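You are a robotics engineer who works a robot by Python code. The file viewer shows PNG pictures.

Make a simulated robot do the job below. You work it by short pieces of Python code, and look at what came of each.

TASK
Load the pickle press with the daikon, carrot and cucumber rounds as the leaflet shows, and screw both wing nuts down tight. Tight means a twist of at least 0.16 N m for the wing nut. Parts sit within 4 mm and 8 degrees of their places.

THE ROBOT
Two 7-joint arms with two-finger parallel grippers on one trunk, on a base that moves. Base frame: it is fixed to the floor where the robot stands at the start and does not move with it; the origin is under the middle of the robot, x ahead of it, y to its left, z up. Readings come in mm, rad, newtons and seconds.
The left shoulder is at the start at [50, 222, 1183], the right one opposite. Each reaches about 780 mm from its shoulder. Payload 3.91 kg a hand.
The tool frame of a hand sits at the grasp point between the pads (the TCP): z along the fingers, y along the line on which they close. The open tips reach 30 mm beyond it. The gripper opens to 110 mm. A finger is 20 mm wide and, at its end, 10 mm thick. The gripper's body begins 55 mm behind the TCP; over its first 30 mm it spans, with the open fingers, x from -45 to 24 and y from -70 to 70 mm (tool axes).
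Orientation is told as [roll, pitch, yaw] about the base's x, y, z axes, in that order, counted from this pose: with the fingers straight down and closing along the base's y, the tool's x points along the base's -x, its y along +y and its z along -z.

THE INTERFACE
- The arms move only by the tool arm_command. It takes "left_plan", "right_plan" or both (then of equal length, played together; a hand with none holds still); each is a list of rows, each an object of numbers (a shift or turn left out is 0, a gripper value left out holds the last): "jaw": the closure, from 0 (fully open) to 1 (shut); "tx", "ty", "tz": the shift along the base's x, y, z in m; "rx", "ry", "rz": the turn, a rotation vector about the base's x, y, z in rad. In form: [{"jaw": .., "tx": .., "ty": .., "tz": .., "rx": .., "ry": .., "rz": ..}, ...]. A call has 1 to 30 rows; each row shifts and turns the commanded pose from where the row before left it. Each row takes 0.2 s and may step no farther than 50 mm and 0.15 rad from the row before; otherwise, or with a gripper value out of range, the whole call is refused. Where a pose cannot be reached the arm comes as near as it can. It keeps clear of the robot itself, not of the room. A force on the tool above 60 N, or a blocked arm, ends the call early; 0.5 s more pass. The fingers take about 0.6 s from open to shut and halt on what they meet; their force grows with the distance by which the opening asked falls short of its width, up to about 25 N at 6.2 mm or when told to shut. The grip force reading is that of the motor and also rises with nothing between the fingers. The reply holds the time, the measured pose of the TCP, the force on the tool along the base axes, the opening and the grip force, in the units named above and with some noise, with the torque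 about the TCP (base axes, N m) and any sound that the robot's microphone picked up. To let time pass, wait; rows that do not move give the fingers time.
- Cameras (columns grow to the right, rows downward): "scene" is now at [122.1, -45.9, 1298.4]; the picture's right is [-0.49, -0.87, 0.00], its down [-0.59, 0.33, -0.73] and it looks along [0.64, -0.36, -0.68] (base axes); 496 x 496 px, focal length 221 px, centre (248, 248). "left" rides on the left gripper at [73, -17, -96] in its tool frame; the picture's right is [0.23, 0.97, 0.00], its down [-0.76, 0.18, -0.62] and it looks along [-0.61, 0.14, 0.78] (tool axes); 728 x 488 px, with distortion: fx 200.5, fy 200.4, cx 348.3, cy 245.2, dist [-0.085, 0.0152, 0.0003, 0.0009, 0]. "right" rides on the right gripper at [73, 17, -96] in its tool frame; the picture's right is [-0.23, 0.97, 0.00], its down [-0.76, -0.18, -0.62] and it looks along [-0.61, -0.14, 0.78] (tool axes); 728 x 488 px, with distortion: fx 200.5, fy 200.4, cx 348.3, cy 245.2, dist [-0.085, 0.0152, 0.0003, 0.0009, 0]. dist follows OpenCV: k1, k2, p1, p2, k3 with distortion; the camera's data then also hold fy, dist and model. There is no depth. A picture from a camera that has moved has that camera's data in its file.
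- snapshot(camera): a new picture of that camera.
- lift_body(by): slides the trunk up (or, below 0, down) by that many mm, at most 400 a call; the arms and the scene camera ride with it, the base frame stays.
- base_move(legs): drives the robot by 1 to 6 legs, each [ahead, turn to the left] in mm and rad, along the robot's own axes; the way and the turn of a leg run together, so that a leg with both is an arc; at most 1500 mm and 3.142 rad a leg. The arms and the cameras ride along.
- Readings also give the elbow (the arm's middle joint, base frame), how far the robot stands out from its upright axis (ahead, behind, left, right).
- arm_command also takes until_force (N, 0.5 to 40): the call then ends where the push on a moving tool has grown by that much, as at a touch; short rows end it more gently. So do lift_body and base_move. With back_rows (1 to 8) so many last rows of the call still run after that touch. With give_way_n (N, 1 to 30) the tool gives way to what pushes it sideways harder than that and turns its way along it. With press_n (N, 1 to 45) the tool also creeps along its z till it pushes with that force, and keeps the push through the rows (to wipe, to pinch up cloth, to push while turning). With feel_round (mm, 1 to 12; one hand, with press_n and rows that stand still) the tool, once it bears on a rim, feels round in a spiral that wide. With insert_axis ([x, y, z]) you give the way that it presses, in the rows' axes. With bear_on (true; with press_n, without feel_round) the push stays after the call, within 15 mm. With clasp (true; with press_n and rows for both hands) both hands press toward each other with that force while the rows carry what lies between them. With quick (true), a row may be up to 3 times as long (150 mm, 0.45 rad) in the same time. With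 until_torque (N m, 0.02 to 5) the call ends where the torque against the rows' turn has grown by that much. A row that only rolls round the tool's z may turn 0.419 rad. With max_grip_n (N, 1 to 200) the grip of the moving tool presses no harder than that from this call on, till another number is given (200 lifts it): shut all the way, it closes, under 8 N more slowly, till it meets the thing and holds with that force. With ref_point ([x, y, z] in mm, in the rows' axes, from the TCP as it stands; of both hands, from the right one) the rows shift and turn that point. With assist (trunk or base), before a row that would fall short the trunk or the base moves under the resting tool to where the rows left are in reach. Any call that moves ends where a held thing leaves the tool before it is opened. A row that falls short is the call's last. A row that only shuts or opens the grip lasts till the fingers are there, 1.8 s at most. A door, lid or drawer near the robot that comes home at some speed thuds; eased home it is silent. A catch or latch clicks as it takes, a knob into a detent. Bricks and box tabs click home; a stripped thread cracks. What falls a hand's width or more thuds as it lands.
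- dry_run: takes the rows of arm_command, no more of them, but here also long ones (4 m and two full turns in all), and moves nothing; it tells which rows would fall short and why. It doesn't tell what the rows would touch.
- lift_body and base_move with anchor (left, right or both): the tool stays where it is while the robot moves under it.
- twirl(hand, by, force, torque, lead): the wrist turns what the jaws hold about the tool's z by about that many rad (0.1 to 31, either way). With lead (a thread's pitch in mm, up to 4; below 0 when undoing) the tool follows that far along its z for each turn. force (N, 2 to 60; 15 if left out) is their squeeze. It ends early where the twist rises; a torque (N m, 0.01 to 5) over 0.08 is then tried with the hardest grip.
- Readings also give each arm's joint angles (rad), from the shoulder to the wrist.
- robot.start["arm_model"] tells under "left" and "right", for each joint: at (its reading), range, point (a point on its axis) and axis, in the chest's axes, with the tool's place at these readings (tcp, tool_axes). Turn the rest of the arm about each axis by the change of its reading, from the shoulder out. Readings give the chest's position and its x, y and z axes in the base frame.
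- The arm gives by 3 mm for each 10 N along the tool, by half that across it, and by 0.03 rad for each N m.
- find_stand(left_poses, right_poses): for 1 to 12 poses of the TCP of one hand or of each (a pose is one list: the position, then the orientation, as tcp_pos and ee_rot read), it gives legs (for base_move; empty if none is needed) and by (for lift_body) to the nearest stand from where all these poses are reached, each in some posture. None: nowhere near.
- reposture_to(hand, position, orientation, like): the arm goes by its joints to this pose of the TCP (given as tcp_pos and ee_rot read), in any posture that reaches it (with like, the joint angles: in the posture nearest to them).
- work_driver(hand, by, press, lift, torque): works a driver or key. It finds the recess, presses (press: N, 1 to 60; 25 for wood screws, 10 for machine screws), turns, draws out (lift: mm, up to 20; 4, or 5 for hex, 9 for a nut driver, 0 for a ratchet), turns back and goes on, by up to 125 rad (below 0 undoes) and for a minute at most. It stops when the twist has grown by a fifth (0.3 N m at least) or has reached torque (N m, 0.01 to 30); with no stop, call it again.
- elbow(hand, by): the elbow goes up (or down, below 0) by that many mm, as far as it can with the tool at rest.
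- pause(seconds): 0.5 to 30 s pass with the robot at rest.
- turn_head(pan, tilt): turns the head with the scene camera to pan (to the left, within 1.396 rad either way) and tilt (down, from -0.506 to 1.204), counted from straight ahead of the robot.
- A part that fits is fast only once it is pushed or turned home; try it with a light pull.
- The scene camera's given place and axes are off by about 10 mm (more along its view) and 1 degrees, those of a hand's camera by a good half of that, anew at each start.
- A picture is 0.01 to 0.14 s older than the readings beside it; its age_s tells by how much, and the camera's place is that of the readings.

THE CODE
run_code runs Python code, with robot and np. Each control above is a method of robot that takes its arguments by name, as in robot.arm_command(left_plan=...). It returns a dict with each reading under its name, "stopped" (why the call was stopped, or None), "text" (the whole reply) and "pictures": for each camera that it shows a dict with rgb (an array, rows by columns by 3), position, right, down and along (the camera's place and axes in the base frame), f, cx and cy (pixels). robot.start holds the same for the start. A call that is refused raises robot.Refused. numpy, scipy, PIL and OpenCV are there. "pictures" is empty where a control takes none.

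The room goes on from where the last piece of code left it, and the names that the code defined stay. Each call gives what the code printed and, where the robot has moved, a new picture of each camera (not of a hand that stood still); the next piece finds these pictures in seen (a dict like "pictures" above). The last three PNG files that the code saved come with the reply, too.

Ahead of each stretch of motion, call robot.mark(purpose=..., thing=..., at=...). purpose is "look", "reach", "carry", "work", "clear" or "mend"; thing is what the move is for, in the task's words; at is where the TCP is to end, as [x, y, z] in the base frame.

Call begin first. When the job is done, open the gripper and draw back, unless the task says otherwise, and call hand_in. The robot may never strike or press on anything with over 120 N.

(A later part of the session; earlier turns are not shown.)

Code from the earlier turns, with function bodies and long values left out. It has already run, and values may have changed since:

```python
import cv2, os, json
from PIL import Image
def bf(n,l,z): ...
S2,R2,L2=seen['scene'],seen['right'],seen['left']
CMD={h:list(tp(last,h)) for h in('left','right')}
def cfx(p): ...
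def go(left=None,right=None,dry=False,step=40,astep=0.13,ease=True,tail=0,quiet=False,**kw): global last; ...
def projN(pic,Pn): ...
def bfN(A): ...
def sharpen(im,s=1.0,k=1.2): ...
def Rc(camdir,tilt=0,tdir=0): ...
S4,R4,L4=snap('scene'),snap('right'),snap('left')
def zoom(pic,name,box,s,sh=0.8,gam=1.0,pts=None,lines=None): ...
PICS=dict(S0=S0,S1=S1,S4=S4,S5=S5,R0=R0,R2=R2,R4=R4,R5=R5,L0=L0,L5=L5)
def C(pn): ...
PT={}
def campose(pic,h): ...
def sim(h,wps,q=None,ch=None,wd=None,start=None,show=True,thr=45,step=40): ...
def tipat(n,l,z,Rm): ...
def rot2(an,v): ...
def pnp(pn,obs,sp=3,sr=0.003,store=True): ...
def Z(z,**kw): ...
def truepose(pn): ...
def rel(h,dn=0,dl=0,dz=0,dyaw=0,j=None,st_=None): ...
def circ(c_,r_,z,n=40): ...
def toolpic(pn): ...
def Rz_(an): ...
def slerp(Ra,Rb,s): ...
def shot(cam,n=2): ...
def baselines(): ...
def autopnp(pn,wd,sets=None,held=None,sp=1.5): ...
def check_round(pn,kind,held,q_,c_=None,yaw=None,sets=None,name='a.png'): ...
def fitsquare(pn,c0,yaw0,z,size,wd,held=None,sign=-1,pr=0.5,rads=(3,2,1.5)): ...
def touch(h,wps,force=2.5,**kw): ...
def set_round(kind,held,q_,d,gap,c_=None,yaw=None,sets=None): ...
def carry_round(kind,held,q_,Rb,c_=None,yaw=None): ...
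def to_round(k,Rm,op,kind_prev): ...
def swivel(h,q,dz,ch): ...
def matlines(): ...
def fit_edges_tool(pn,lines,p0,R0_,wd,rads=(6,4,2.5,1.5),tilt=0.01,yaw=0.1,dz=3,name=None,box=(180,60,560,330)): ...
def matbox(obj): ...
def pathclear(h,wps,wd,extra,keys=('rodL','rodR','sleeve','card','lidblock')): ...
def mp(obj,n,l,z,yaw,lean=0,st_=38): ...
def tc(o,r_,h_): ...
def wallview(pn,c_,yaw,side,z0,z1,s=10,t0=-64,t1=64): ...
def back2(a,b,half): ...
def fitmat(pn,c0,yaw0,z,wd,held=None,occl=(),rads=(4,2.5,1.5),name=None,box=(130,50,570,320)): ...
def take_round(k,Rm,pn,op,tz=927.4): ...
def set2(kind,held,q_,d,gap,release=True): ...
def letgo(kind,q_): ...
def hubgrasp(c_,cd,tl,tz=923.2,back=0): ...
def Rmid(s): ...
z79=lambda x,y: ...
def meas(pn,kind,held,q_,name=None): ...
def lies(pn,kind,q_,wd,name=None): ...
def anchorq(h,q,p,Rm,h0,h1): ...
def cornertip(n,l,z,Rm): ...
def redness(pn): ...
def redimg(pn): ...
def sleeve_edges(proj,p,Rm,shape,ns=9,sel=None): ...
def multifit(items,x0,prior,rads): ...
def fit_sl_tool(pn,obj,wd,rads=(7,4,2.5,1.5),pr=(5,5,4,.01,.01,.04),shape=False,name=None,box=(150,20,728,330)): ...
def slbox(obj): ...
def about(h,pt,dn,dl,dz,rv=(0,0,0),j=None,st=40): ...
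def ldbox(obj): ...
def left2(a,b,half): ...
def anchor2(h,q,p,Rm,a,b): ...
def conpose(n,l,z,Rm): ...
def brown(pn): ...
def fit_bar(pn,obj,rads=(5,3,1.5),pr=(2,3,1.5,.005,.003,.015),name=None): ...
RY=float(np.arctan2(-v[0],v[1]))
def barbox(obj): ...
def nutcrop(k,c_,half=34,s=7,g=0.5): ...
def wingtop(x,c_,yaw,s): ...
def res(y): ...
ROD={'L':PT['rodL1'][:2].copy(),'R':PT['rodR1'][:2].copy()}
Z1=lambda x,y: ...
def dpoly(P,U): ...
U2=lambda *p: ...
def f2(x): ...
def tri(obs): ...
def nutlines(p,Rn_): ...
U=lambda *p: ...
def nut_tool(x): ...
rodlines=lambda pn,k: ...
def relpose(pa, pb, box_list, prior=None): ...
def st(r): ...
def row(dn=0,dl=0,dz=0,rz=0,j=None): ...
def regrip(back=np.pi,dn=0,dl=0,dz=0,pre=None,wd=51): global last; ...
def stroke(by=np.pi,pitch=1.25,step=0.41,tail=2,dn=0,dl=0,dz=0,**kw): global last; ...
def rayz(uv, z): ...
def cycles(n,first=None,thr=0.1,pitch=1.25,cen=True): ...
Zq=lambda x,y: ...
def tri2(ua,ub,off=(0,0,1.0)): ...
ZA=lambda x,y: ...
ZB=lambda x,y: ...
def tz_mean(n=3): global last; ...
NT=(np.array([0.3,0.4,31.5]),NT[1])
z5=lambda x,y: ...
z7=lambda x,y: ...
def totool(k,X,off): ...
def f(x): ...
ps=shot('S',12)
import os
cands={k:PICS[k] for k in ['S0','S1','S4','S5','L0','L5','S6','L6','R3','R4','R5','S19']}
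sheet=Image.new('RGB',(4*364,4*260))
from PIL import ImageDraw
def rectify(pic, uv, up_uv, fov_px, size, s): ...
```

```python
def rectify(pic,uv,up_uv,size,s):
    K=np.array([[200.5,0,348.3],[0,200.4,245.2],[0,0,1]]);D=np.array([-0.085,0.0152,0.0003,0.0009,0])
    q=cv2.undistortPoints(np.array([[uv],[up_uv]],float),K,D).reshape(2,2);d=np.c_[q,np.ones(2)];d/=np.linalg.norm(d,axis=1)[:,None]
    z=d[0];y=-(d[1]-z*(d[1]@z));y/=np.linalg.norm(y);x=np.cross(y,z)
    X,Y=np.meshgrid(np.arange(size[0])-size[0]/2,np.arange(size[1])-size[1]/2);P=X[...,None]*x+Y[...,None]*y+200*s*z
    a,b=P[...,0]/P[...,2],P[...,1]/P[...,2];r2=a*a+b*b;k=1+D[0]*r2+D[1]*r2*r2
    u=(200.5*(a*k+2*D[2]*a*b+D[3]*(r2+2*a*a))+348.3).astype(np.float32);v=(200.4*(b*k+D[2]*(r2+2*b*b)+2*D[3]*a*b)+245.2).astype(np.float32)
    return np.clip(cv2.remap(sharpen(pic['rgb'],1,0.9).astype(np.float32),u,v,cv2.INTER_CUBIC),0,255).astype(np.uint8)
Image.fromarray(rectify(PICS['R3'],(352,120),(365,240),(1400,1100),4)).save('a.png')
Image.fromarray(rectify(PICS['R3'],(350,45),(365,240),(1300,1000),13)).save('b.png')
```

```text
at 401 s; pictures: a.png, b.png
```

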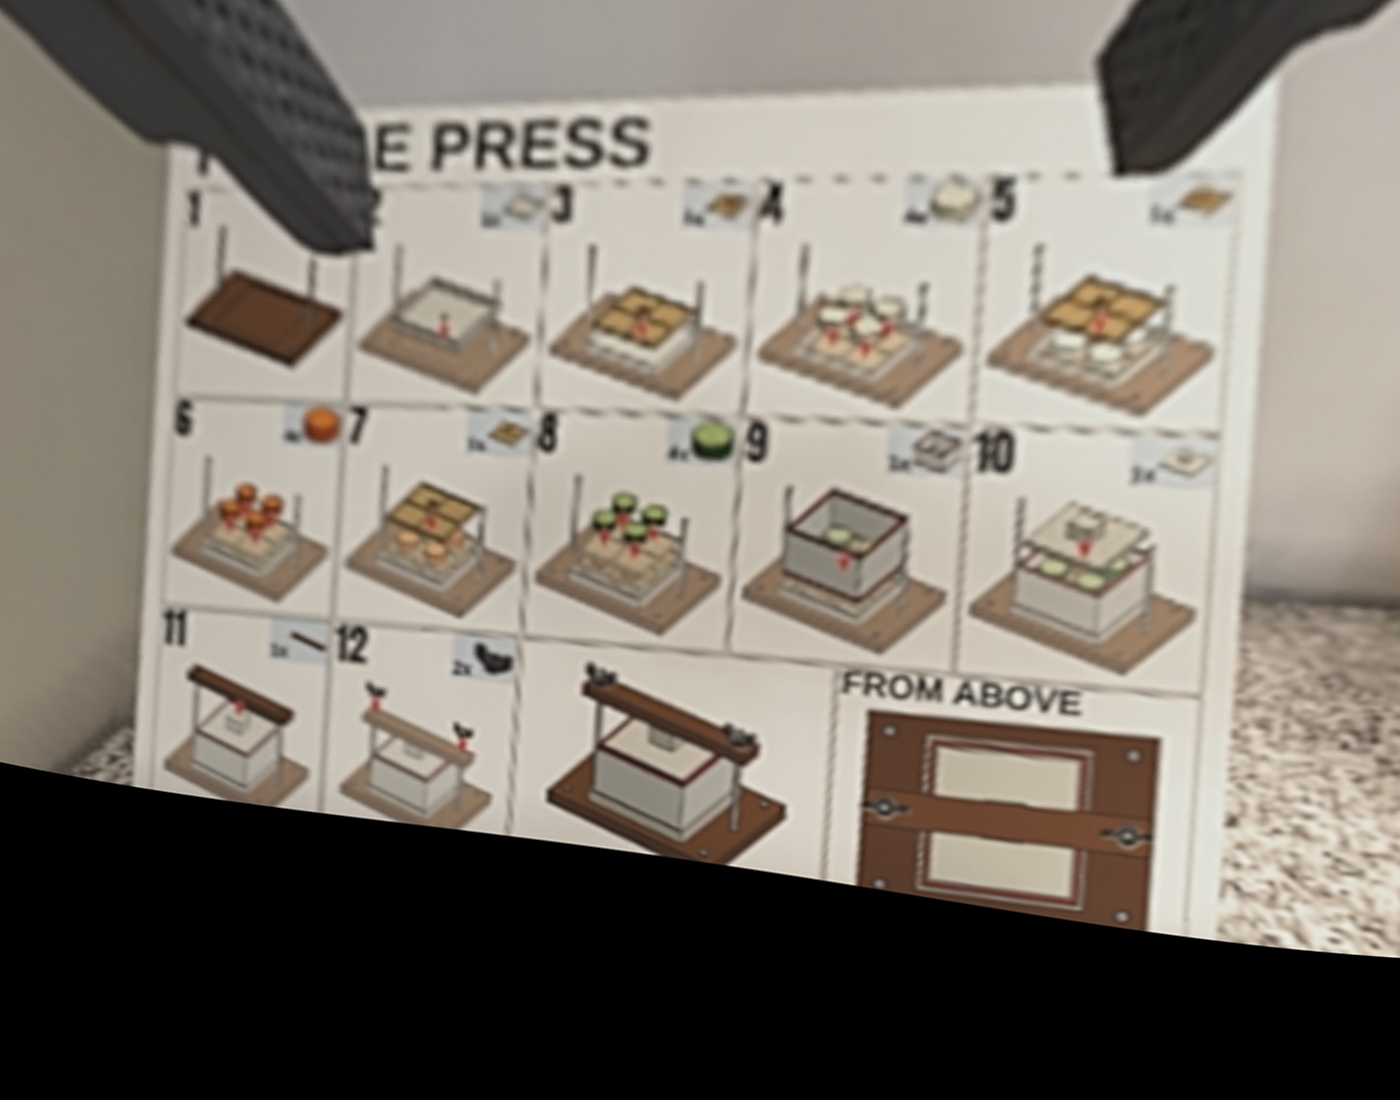

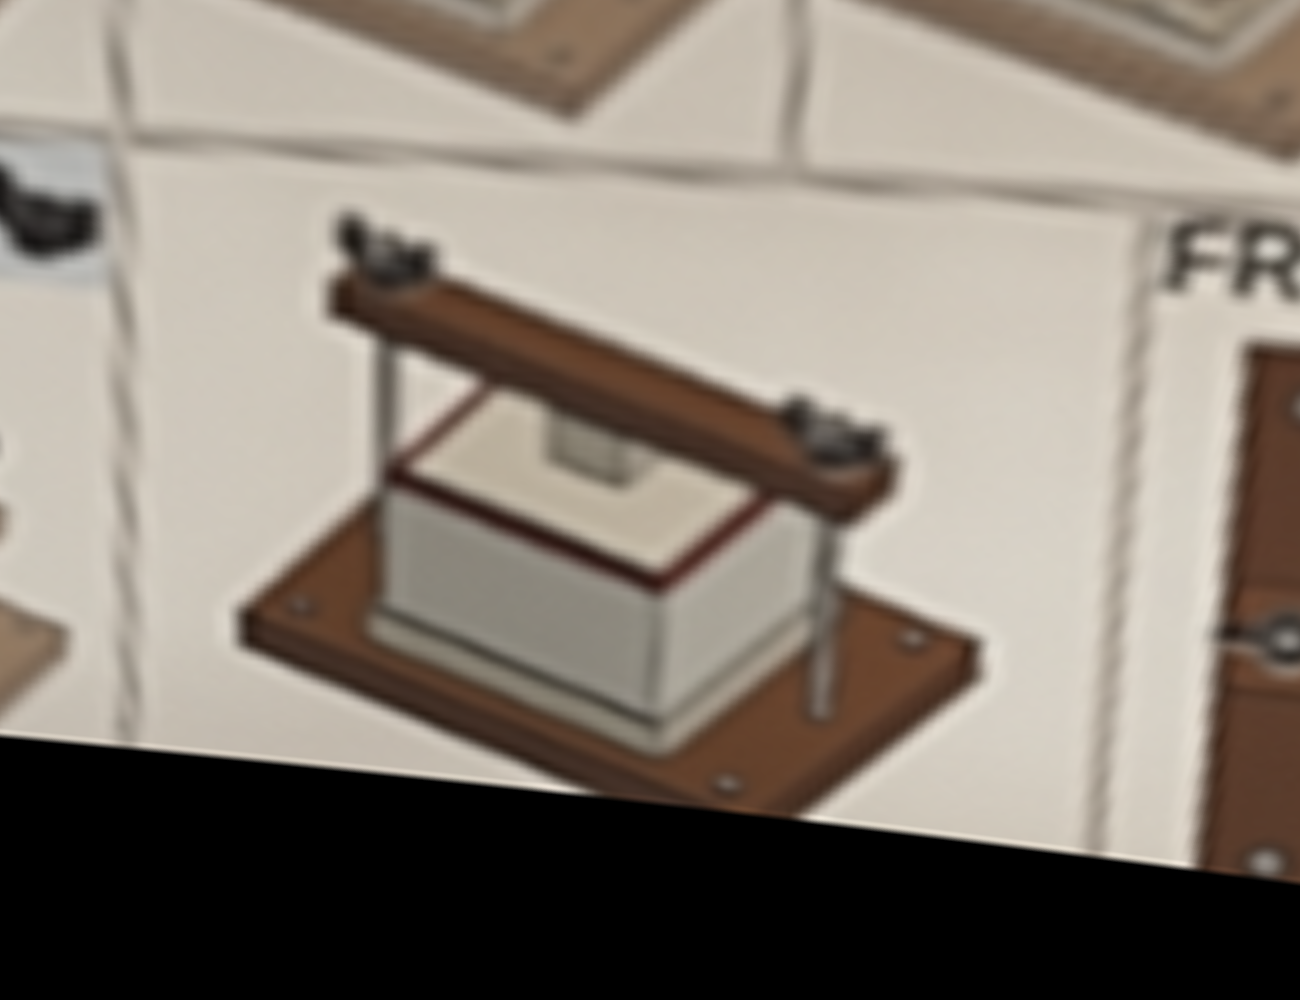

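```python
def sheet_of(keys,name,box=(180,40,560,330),cols=4,sc=0.95):
    w_,h_=int((box[2]-box[0])*sc),int((box[3]-box[1])*sc);rows=(len(keys)+cols-1)//cols
    sh=Image.new('RGB',(cols*w_,rows*h_))
    for i,k in enumerate(keys):
        im_=Image.fromarray(np.clip(PICS[k]['rgb'],0,255).astype(np.uint8)).crop(box).resize((w_,h_),Image.BICUBIC);sh.paste(im_,(i%cols*w_,i//cols*h_));ImageDraw.Draw(sh).text((i%cols*w_+4,i//cols*h_+4),k,fill=(255,255,0))
    sh.save(name)
sheet_of(['R13','R15','R16','R18','R20','R22','R51','R54','R56','R58','R60','R62','R63','R90','R92','R95'],'a.png',box=(130,0,590,330),sc=0.8)
sheet_of(['R117','R119','R121','R122','R123','R124','R126','R128','R129','R130','R131','R132','R133','R135','R138','R139'],'b.png',box=(130,0,590,330),sc=0.8)
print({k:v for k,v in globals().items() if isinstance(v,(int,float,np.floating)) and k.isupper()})
```

```text
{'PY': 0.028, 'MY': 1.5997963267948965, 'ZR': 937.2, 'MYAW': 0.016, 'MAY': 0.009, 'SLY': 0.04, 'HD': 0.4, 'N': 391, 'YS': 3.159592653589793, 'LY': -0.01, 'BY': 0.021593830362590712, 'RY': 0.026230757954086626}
at 401 s; pictures: a.png, b.png
```

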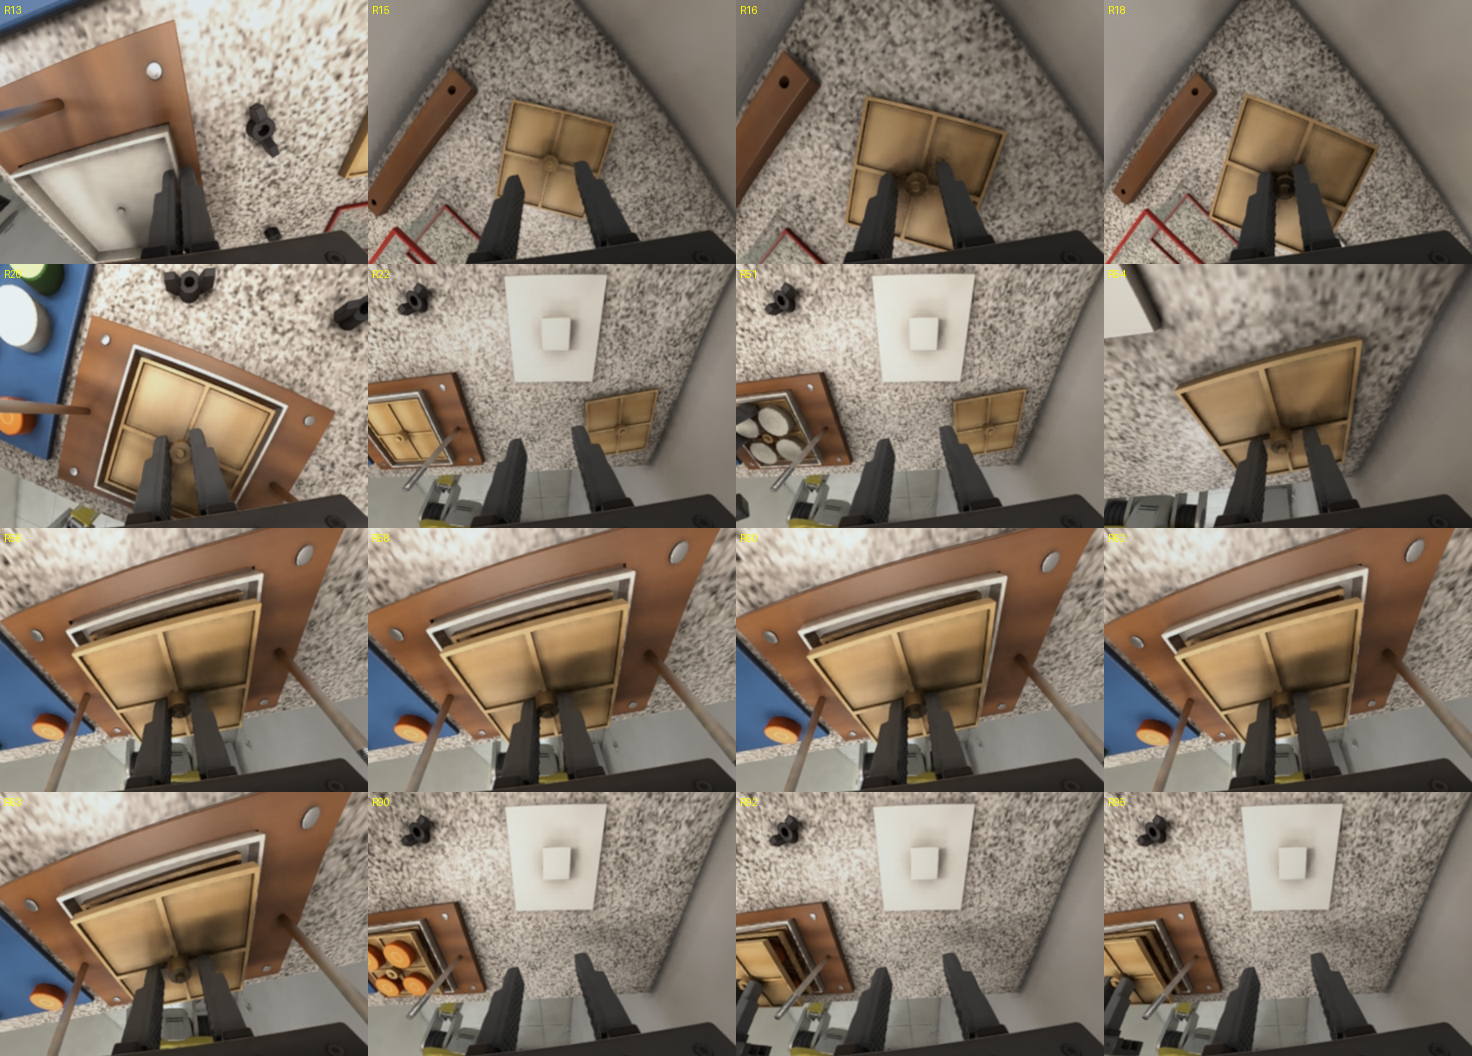

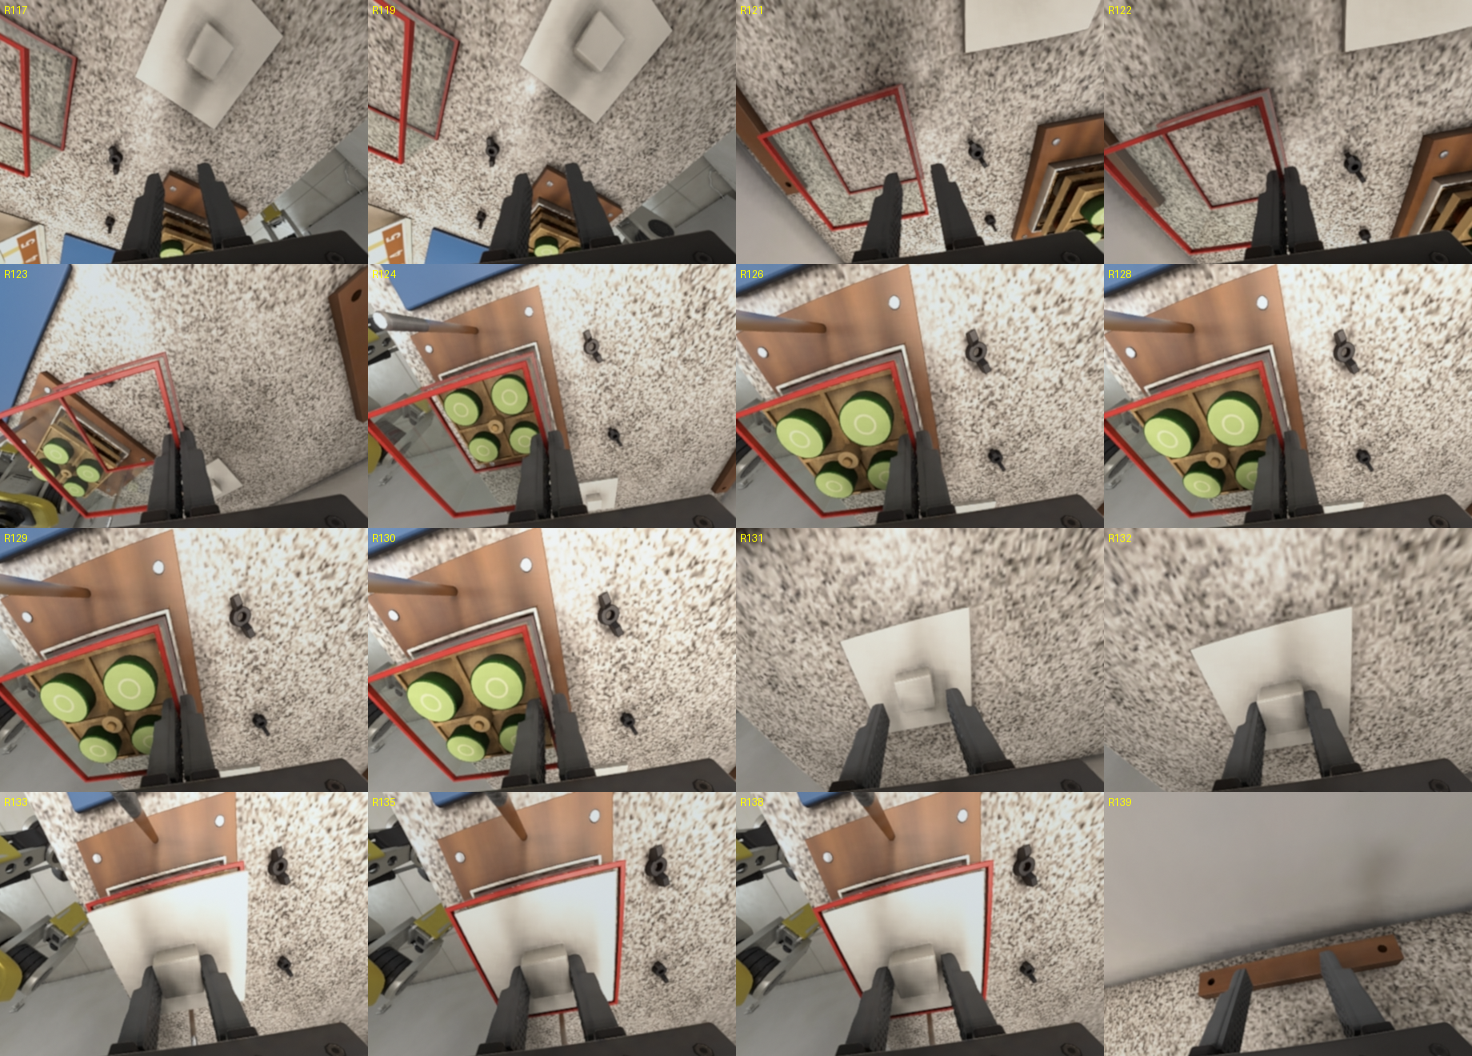

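```python
pts=[projN(C(ps),bfN(np.array([PT[k]])))[0] for k in ('sFL','sFR','bFL','bFR','rodR1','rodL1','vFL','rodL0')]
Zs=zoom(PICS[ps],'a.png',(175,190,325,320),7.5,gam=0.7,pts=pts)
print(PICS[ps]['position'],cfx(np.array(PICS[ps]['position'])))
```

```text
[ 279.3  -53.3 1295. ] [ 276.32   67.06 1295.  ]
at 401 s; pictures: a.png
```

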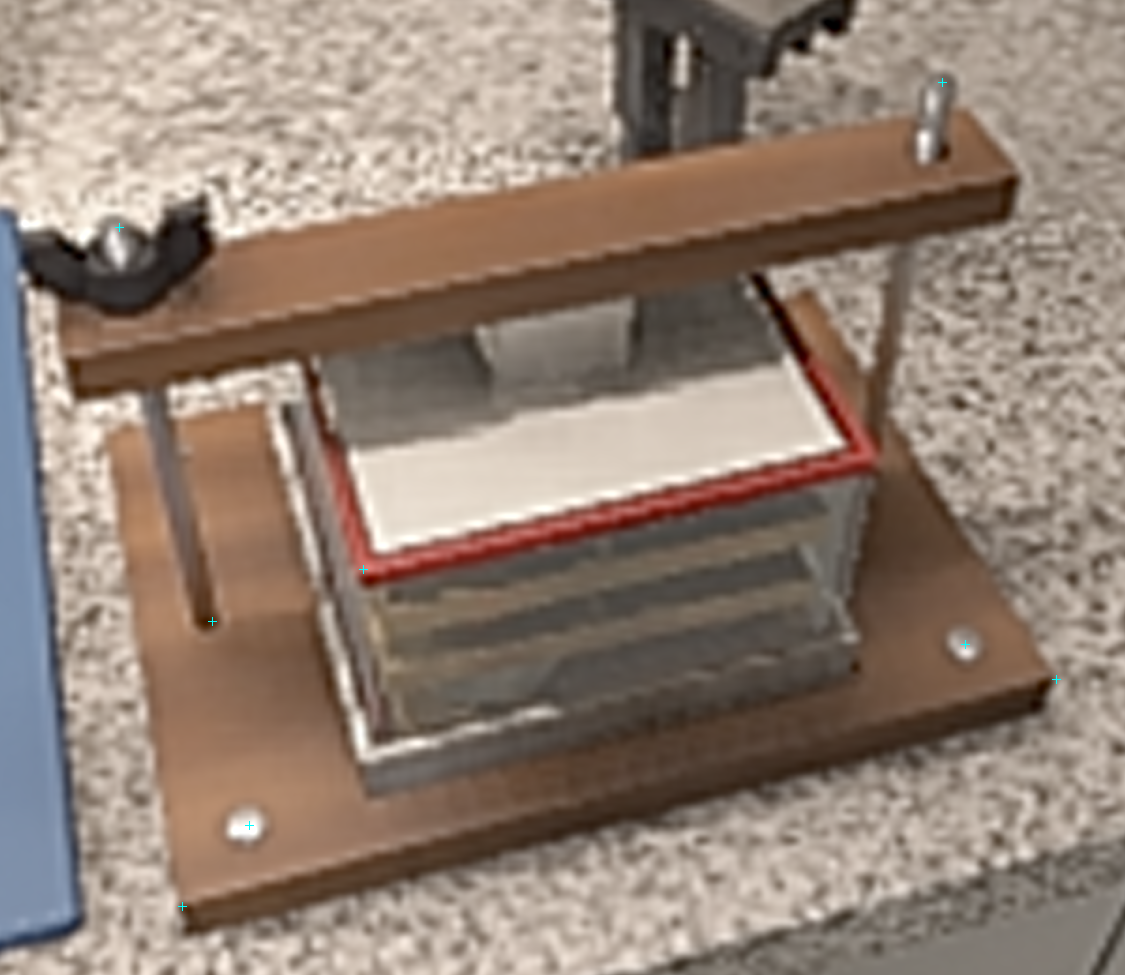

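```python
pnp(ps,Z(Zs,sFL=(245,827),sFR=(964,645),bFL=(181,906),bFR=(1053,680),rodR1=(939,82),rodL1=(119,228),rodL0=(207,622)),store=False)
rl=np.array(ROD['L'])
def barl(z,nb=-1.2,wb=31.5):
    P=[np.r_[rl+rot2(RY,(nb+a*wb/2,b)),z] for a,b in((1,-60),(1,16.4),(-1,16.4),(-1,-60))];return np.array(P)
for nm,zb in (('a.png',1046.5),('b.png',1050.5)):
    L=[projN(C(ps),l) for l in nutlines(bf(*rl,zb),Rz_(1.63))]+[projN(C(ps),bfN(barl(1046.3))),projN(C(ps),bfN(circ(rl,3.5,1068)))]
    zoom(PICS[ps],nm,(170,210,215,248),20,gam=0.6,sh=0.4,lines=L)
zoom(PICS[ps],'c.png',(170,210,215,248),20,gam=0.45,sh=0.4)
```

```text
S186 dp [ 0.01 -0.2   0.04] [-0.05 -0.01 -0.02] res {'sFL': 0.2, 'sFR': 0.1, 'bFL': 0.2, 'bFR': 0.1, 'rodR1': 0.2, 'rodL1': 0.3, 'rodL0': 0.4}
at 401 s; pictures: a.png, b.png, c.png
```

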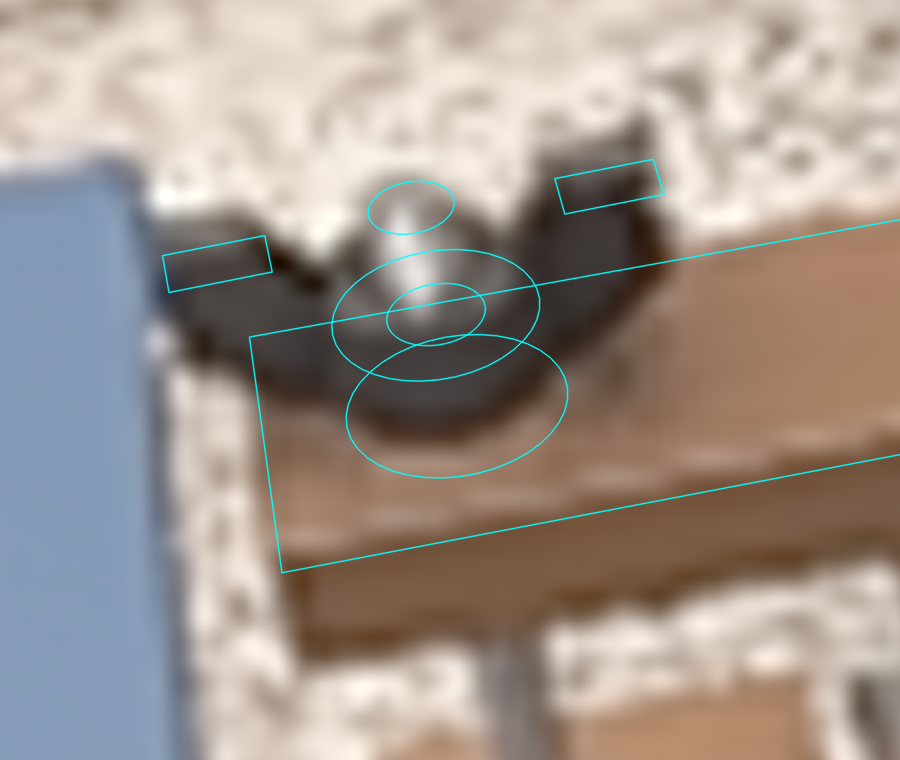

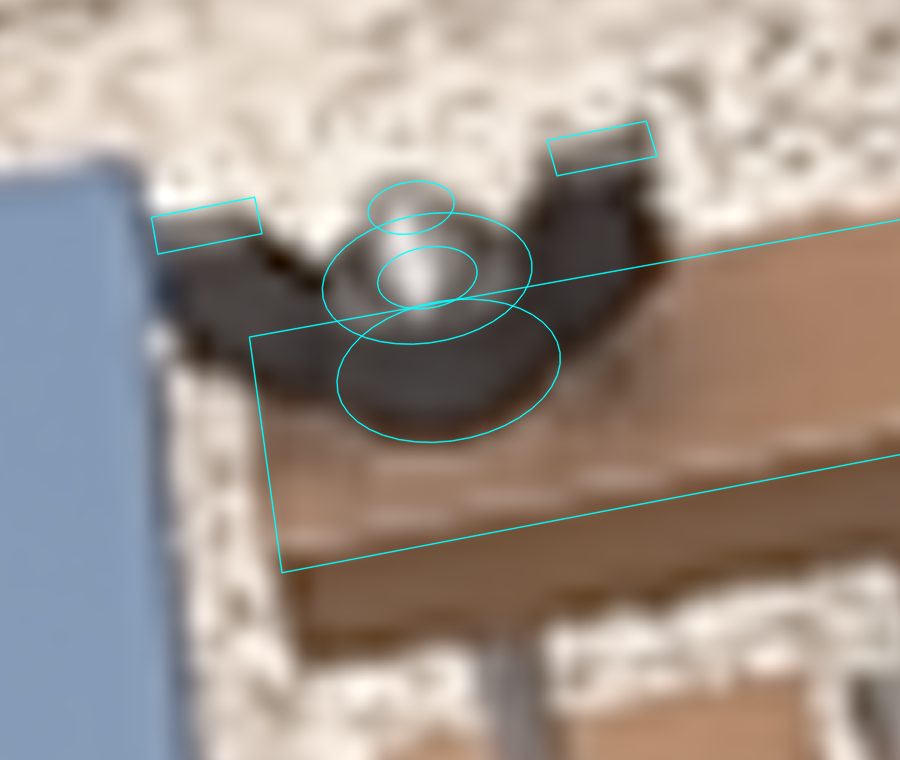

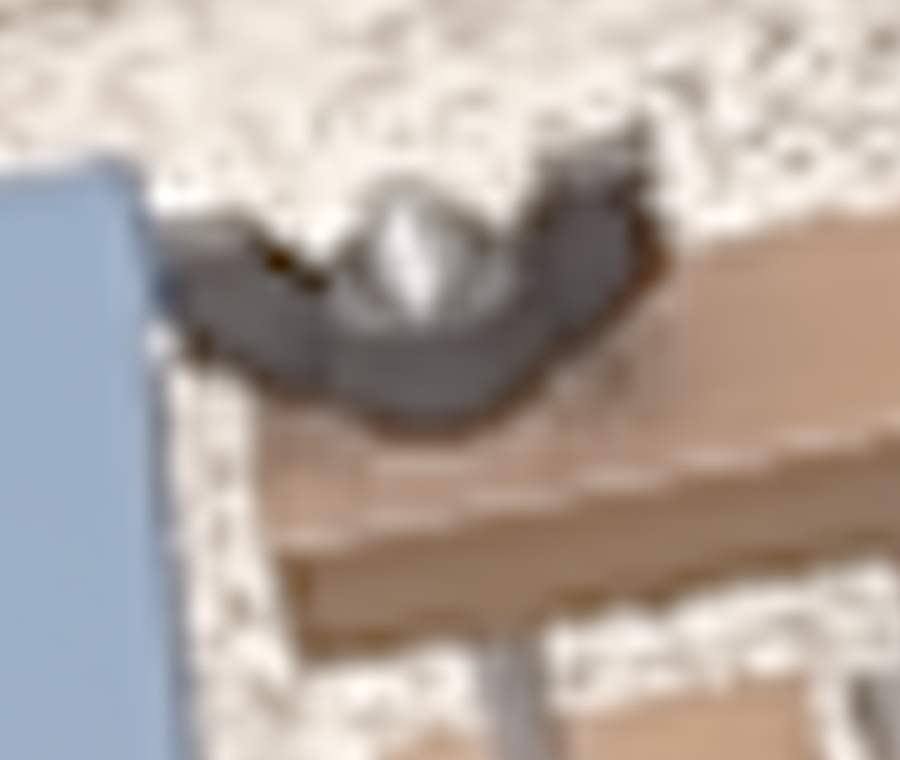

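```python
Ra=Rc(3.35);R0_=CMD['right'][1];rr=np.array(ROD['R']);t0=cfx(CMD['right'][0])
S_=lambda a:slerp(R0_,Ra,a)
w=[(tipat(t0[0],t0[1],945,R0_),R0_,1.0,25),(tipat(735,-102,1025,S_(.2)),S_(.2),1.0),(tipat(675,-104,1090,S_(.55)),S_(.55),1.0),(tipat(605,-105,1097,S_(.92)),S_(.92),1.0),(tipat(*rr,1080,Ra),Ra,1.0,20)]
sim('right',w,thr=40,wd=19);go(right=w,dry=True)
robot.mark(purpose='carry',thing='right wing nut',at=[float(v) for v in tipat(*rr,1056,Ra)])
r=go(right=w,tail=1)
pr=shot('R',6);print(pr,cfx(campose(PICS[pr],'right')[0]).round(1))
ks=['sFL','sFR','bFR','vFL','vBL','vBR','rodR1','rodL1','rodR0']
pts=[projN(C(pr),bfN(np.array([PT[k]])))[0] for k in ks];print(dict(zip(ks,np.round(pts,0).tolist())))
Za=zoom(PICS[pr],'a.png',(300,60,480,250),5.5,gam=0.6,pts=pts)
Zb=zoom(PICS[pr],'b.png',(440,20,728,290),3.6,gam=0.6,pts=pts)
```

```text
right 13 rows; q [ 2.05  1.32 -1.68  2.09 -1.29  1.82 -2.2 ] elb [ 451. -351. 1225.] maxerr 0.0 {'rodR': (10, 'tip', 12), 'bar': (33, 'tip', 12)}
14 rows: every row is in reach
right cf [ 581.7 -103.9 1108.6] rpy [-0.001, 0.002, 0.214] F [0.5, 0.1, -0.3] T [-0.01, -0.01, -0.01] w 18.7 gf 25.0 q [1.737, 1.311, -1.34, 2.089, -1.33, 1.888, -2.183] elb [ 459. -347. 1205.]
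t 404.4 chestz 1184.2 stopped None ["right joints allow a turn about the tool's z of: [5.061, -0.698]", 'stops so far: 1']
R187 [ 582.8 -104.1 1108.7]
{'sFL': [526.0, 95.0], 'sFR': [349.0, 98.0], 'bFR': [330.0, 81.0], 'vFL': [551.0, 105.0], 'vBL': [494.0, 233.0], 'vBR': [387.0, 237.0], 'rodR1': [353.0, 214.0], 'rodL1': [614.0, 207.0], 'rodR0': [351.0, 160.0]}
at 404 s; pictures: scene, right, a.png, b.png
```

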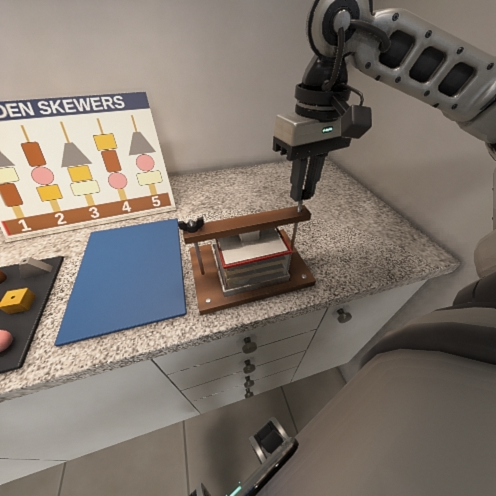

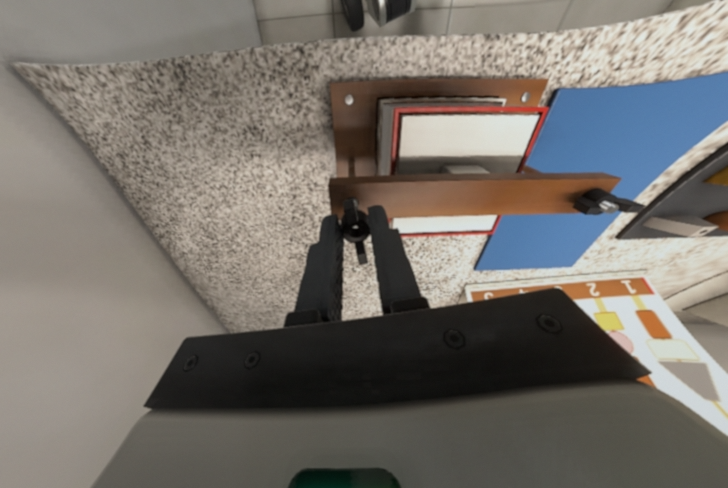

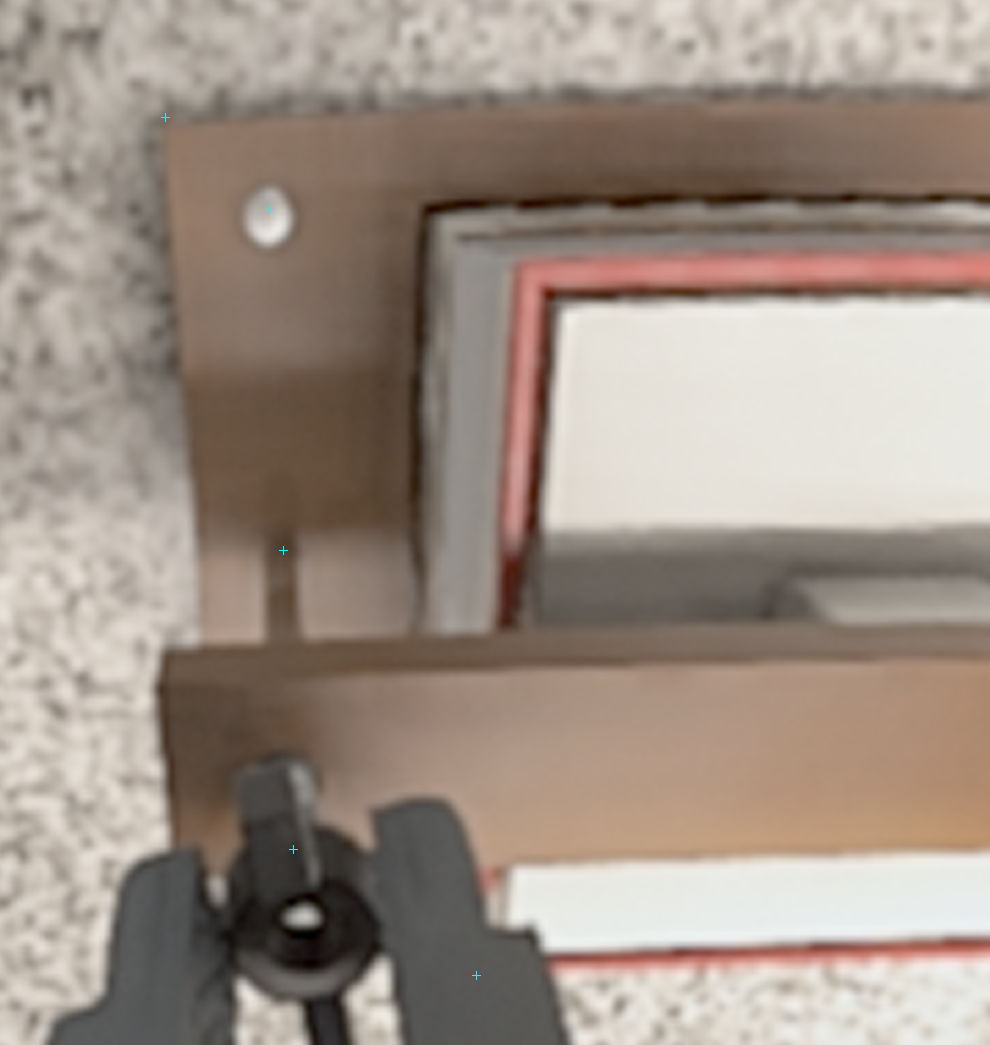

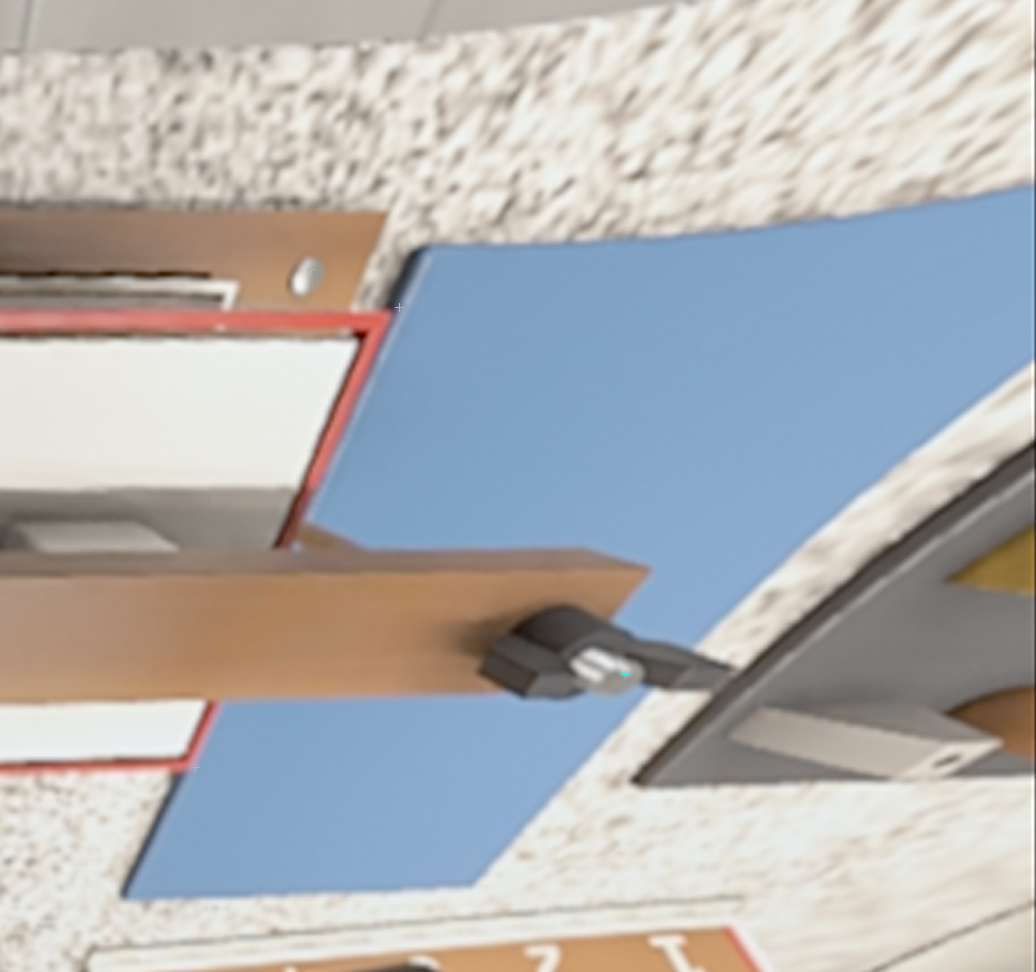

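```python
ob=Z(Za,sFR=(269,216),bFR=(164,127));ob.update(Z(Zb,sFL=(306,277),bFL=(388,212),rodL1=(625,676)))
pnp(pr,ob,store=False)
def rodcheck(pr,k):
    p,Rm=truepose(pr);print('tcp',cfx(p).round(1),'nut base',cfx(p+Rm@NT[0]).round(1),'z axis',np.degrees(cfx(Rm[:,2]))[:2].round(2),'rod top in tool',(Rm.T@(bf(*ROD[k],1068)-p)).round(1),'nut',NT[0].round(1))
rodcheck(pr,'R');tpz=toolpic(pr)
zoom(PICS[pr],'a.png',(325,150,385,250),10,gam=0.45,lines=rodlines(pr,'R')+[projN(C(pr),bfN(circ(ROD['R'],4,928)))]+[projN(tpz,l) for l in nutlines(*NT)[2:]])
zoom(PICS[pr],'b.png',(325,150,385,250),10,gam=0.45)
ps=shot('S',8);print(ps)
zoom(PICS[ps],'c.png',(280,175,325,225),16,gam=0.6,sh=0.5)
```

```text
R187 dp [ 0.47 -0.81 -0.34] [0.22 0.43 0.07] res {'sFR': 0.3, 'bFR': 0.2, 'sFL': 0.4, 'bFL': 0.4, 'rodL1': 0.4}
tcp [ 582.5 -104.5 1107.8] nut base [ 581.9 -104.1 1076.3] z axis [-0.54  0.02] rod top in tool [ 0.  -0.5 39.8] nut [ 0.3  0.4 31.5]
S188
at 404 s; pictures: a.png, b.png, c.png
```

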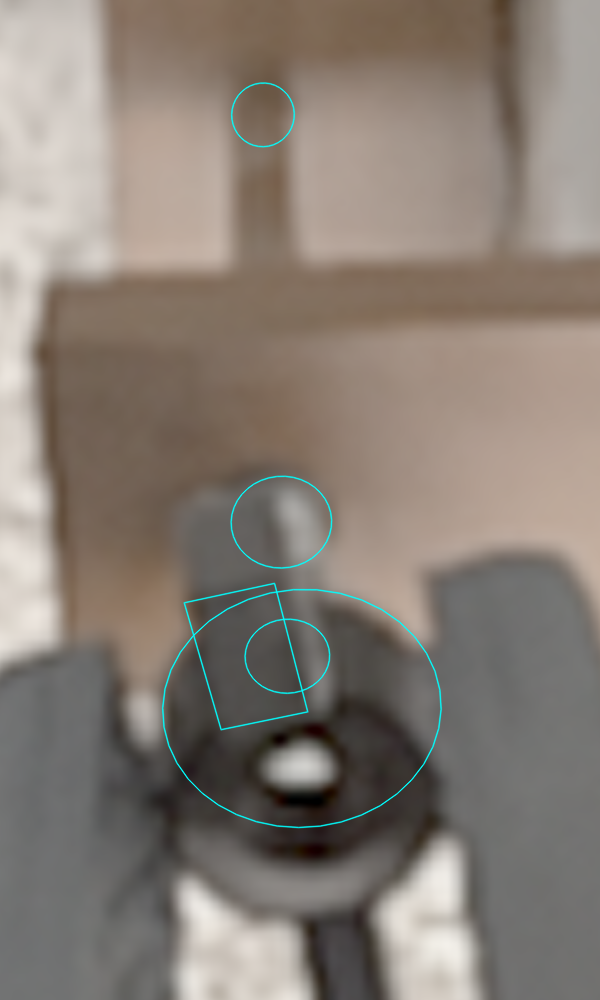

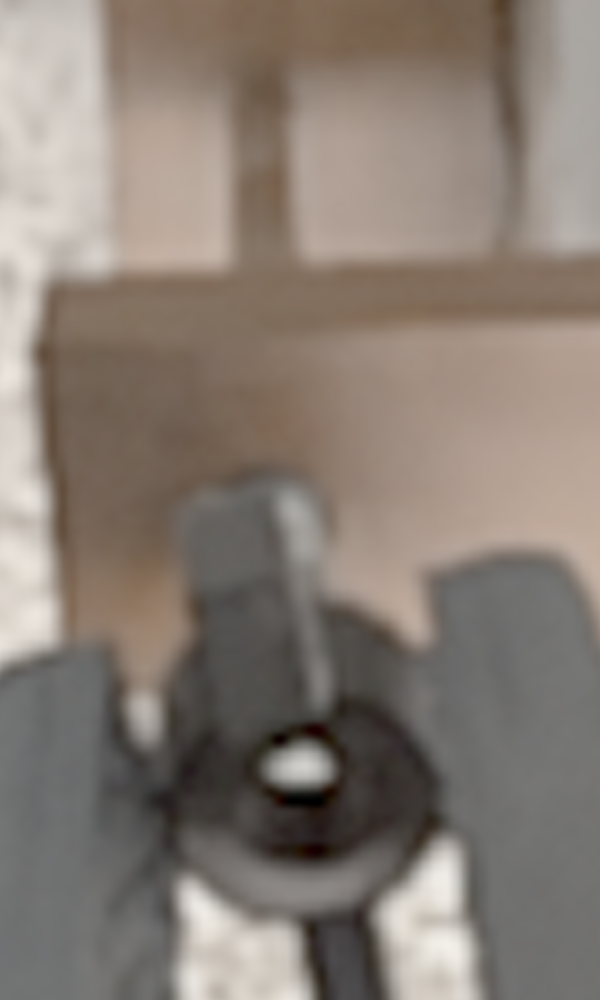

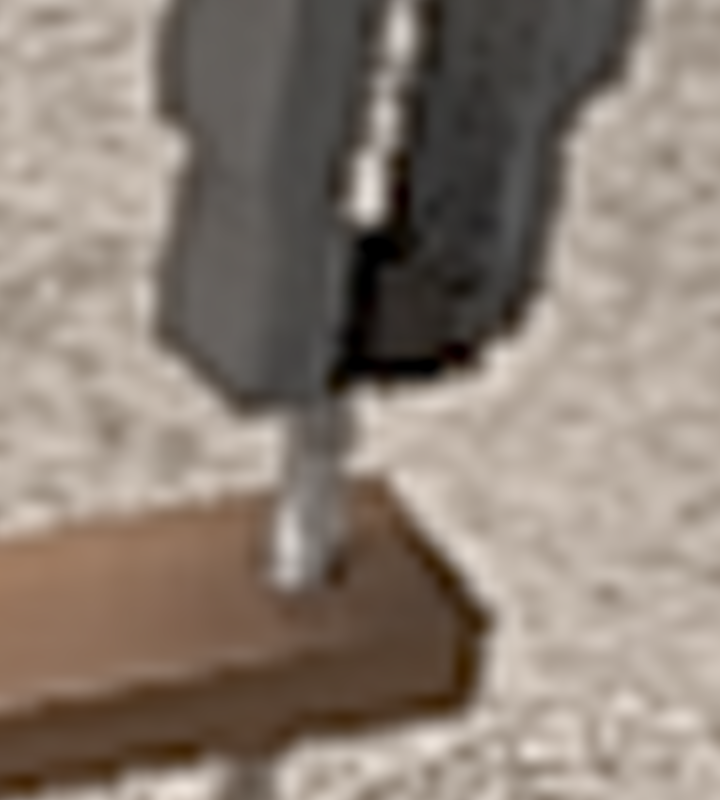

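```python
r=touch('right',[rel('right',0.4,-0.9,-4,j=1.0,st_=3),rel('right',0.4,-0.9,-29,j=1.0,st_=2)],3.0);print(st(r))
prev,obp=pr,ob
pr=shot('R',6);print(pr,cfx(campose(PICS[pr],'right')[0]).round(1))
ob=relpose(prev,pr,{k:v for k,v in obp.items() if k!='rodL1'});pnp(pr,ob,store=False);rodcheck(pr,'R')
zoom(PICS[pr],'b.png',(325,175,385,275),10,gam=0.45)
```

```text
{'t': 407.4, 'p': [583.6, -105.5, 1086.4], 'cd': -2.928, 'q7': -2.196, 'F': [0.5, 0.2, 0.5], 'Fm': None, 'T': [0.03, -0.04, 0.0], 'w': 18.5, 'stop': "stopped in row 13 (right hand): the force on the tool changed by as much as was asked; the commanded pose now lies on the row's line, as far along as the tool got"}
R189 [ 582.8 -106.2 1086.3]
R189 dp [-0.83  1.19  0.44] [0.05 0.   0.02] res {'sFR': 0.5, 'bFR': 0.4, 'sFL': 0.3, 'bFL': 0.2}
tcp [ 582.  -104.9 1086.7] nut base [ 581.6 -104.5 1055.2] z axis [-0.1   0.01] rod top in tool [-0.3 -0.2 18.7] nut [ 0.3  0.4 31.5]
at 407 s; pictures: scene, right, b.png
```

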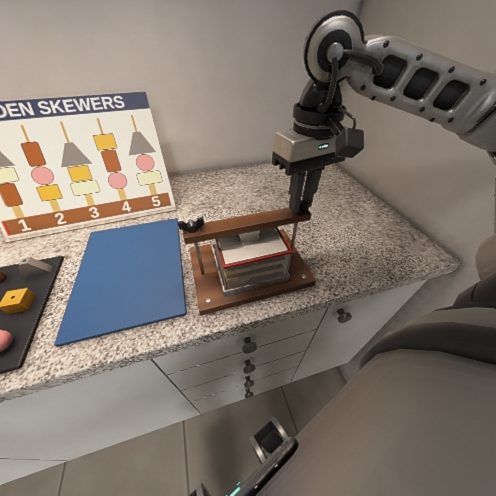

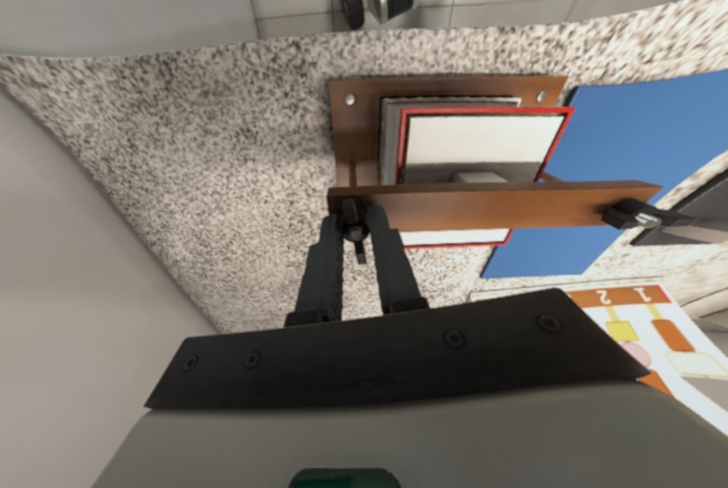

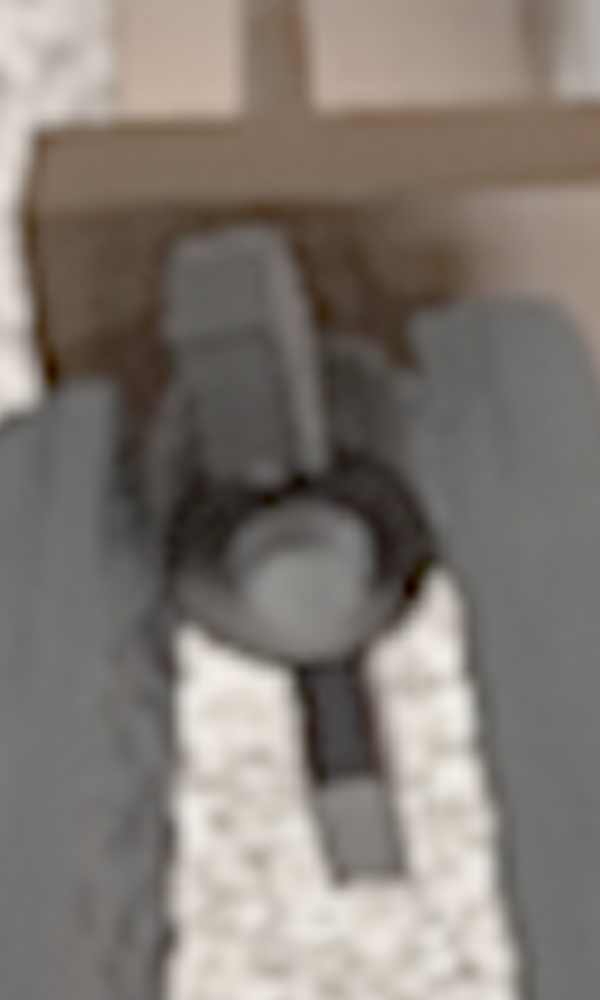

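```python
robot.mark(purpose='work',thing='right wing nut',at=[float(v) for v in bf(582.3,-105,1082)])
rows=[dict(rz=-0.15)]+[dict(rz=-0.35)]*12+[dict(rz=-0.15)]
print(robot.dry_run(right_plan=rows)['text'])
r=robot.arm_command(right_plan=rows+[dict(tz=0.0)]*2,press_n=3.5,until_torque=0.14);last=r;s_=st(r);print(s_)
if not r['stopped']:
    Fm=np.array(s_['Fm']);d=np.clip(0.07*Fm[:2],-.4,.4)
    r=robot.arm_command(right_plan=[row(d[0],d[1],1.1),row(0,0,1.1)]+[row()]*2);last=r;print(st(r))
pr=shot('R',6);print(pr);zoom(PICS[pr],'b.png',(325,185,385,275),11,gam=0.45)
```

```text
every row is in reach
{'t': 410.9, 'p': [585.6, -105.8, 1085.7], 'cd': -1.15, 'q7': 2.313, 'F': [-0.5, -0.9, 2.9], 'Fm': [0.13, -0.33, 3.63], 'T': [-0.01, 0.04, 0.04], 'w': 18.5, 'stop': None}
{'t': 411.7, 'p': [585.6, -105.8, 1085.7], 'cd': -1.149, 'q7': 2.309, 'F': [-0.6, 0.6, -1.7], 'Fm': [0.25, 0.46, -2.49], 'T': [0.0, 0.04, -0.05], 'w': 18.5, 'stop': None}
R190
at 412 s; pictures: scene, right, b.png
```

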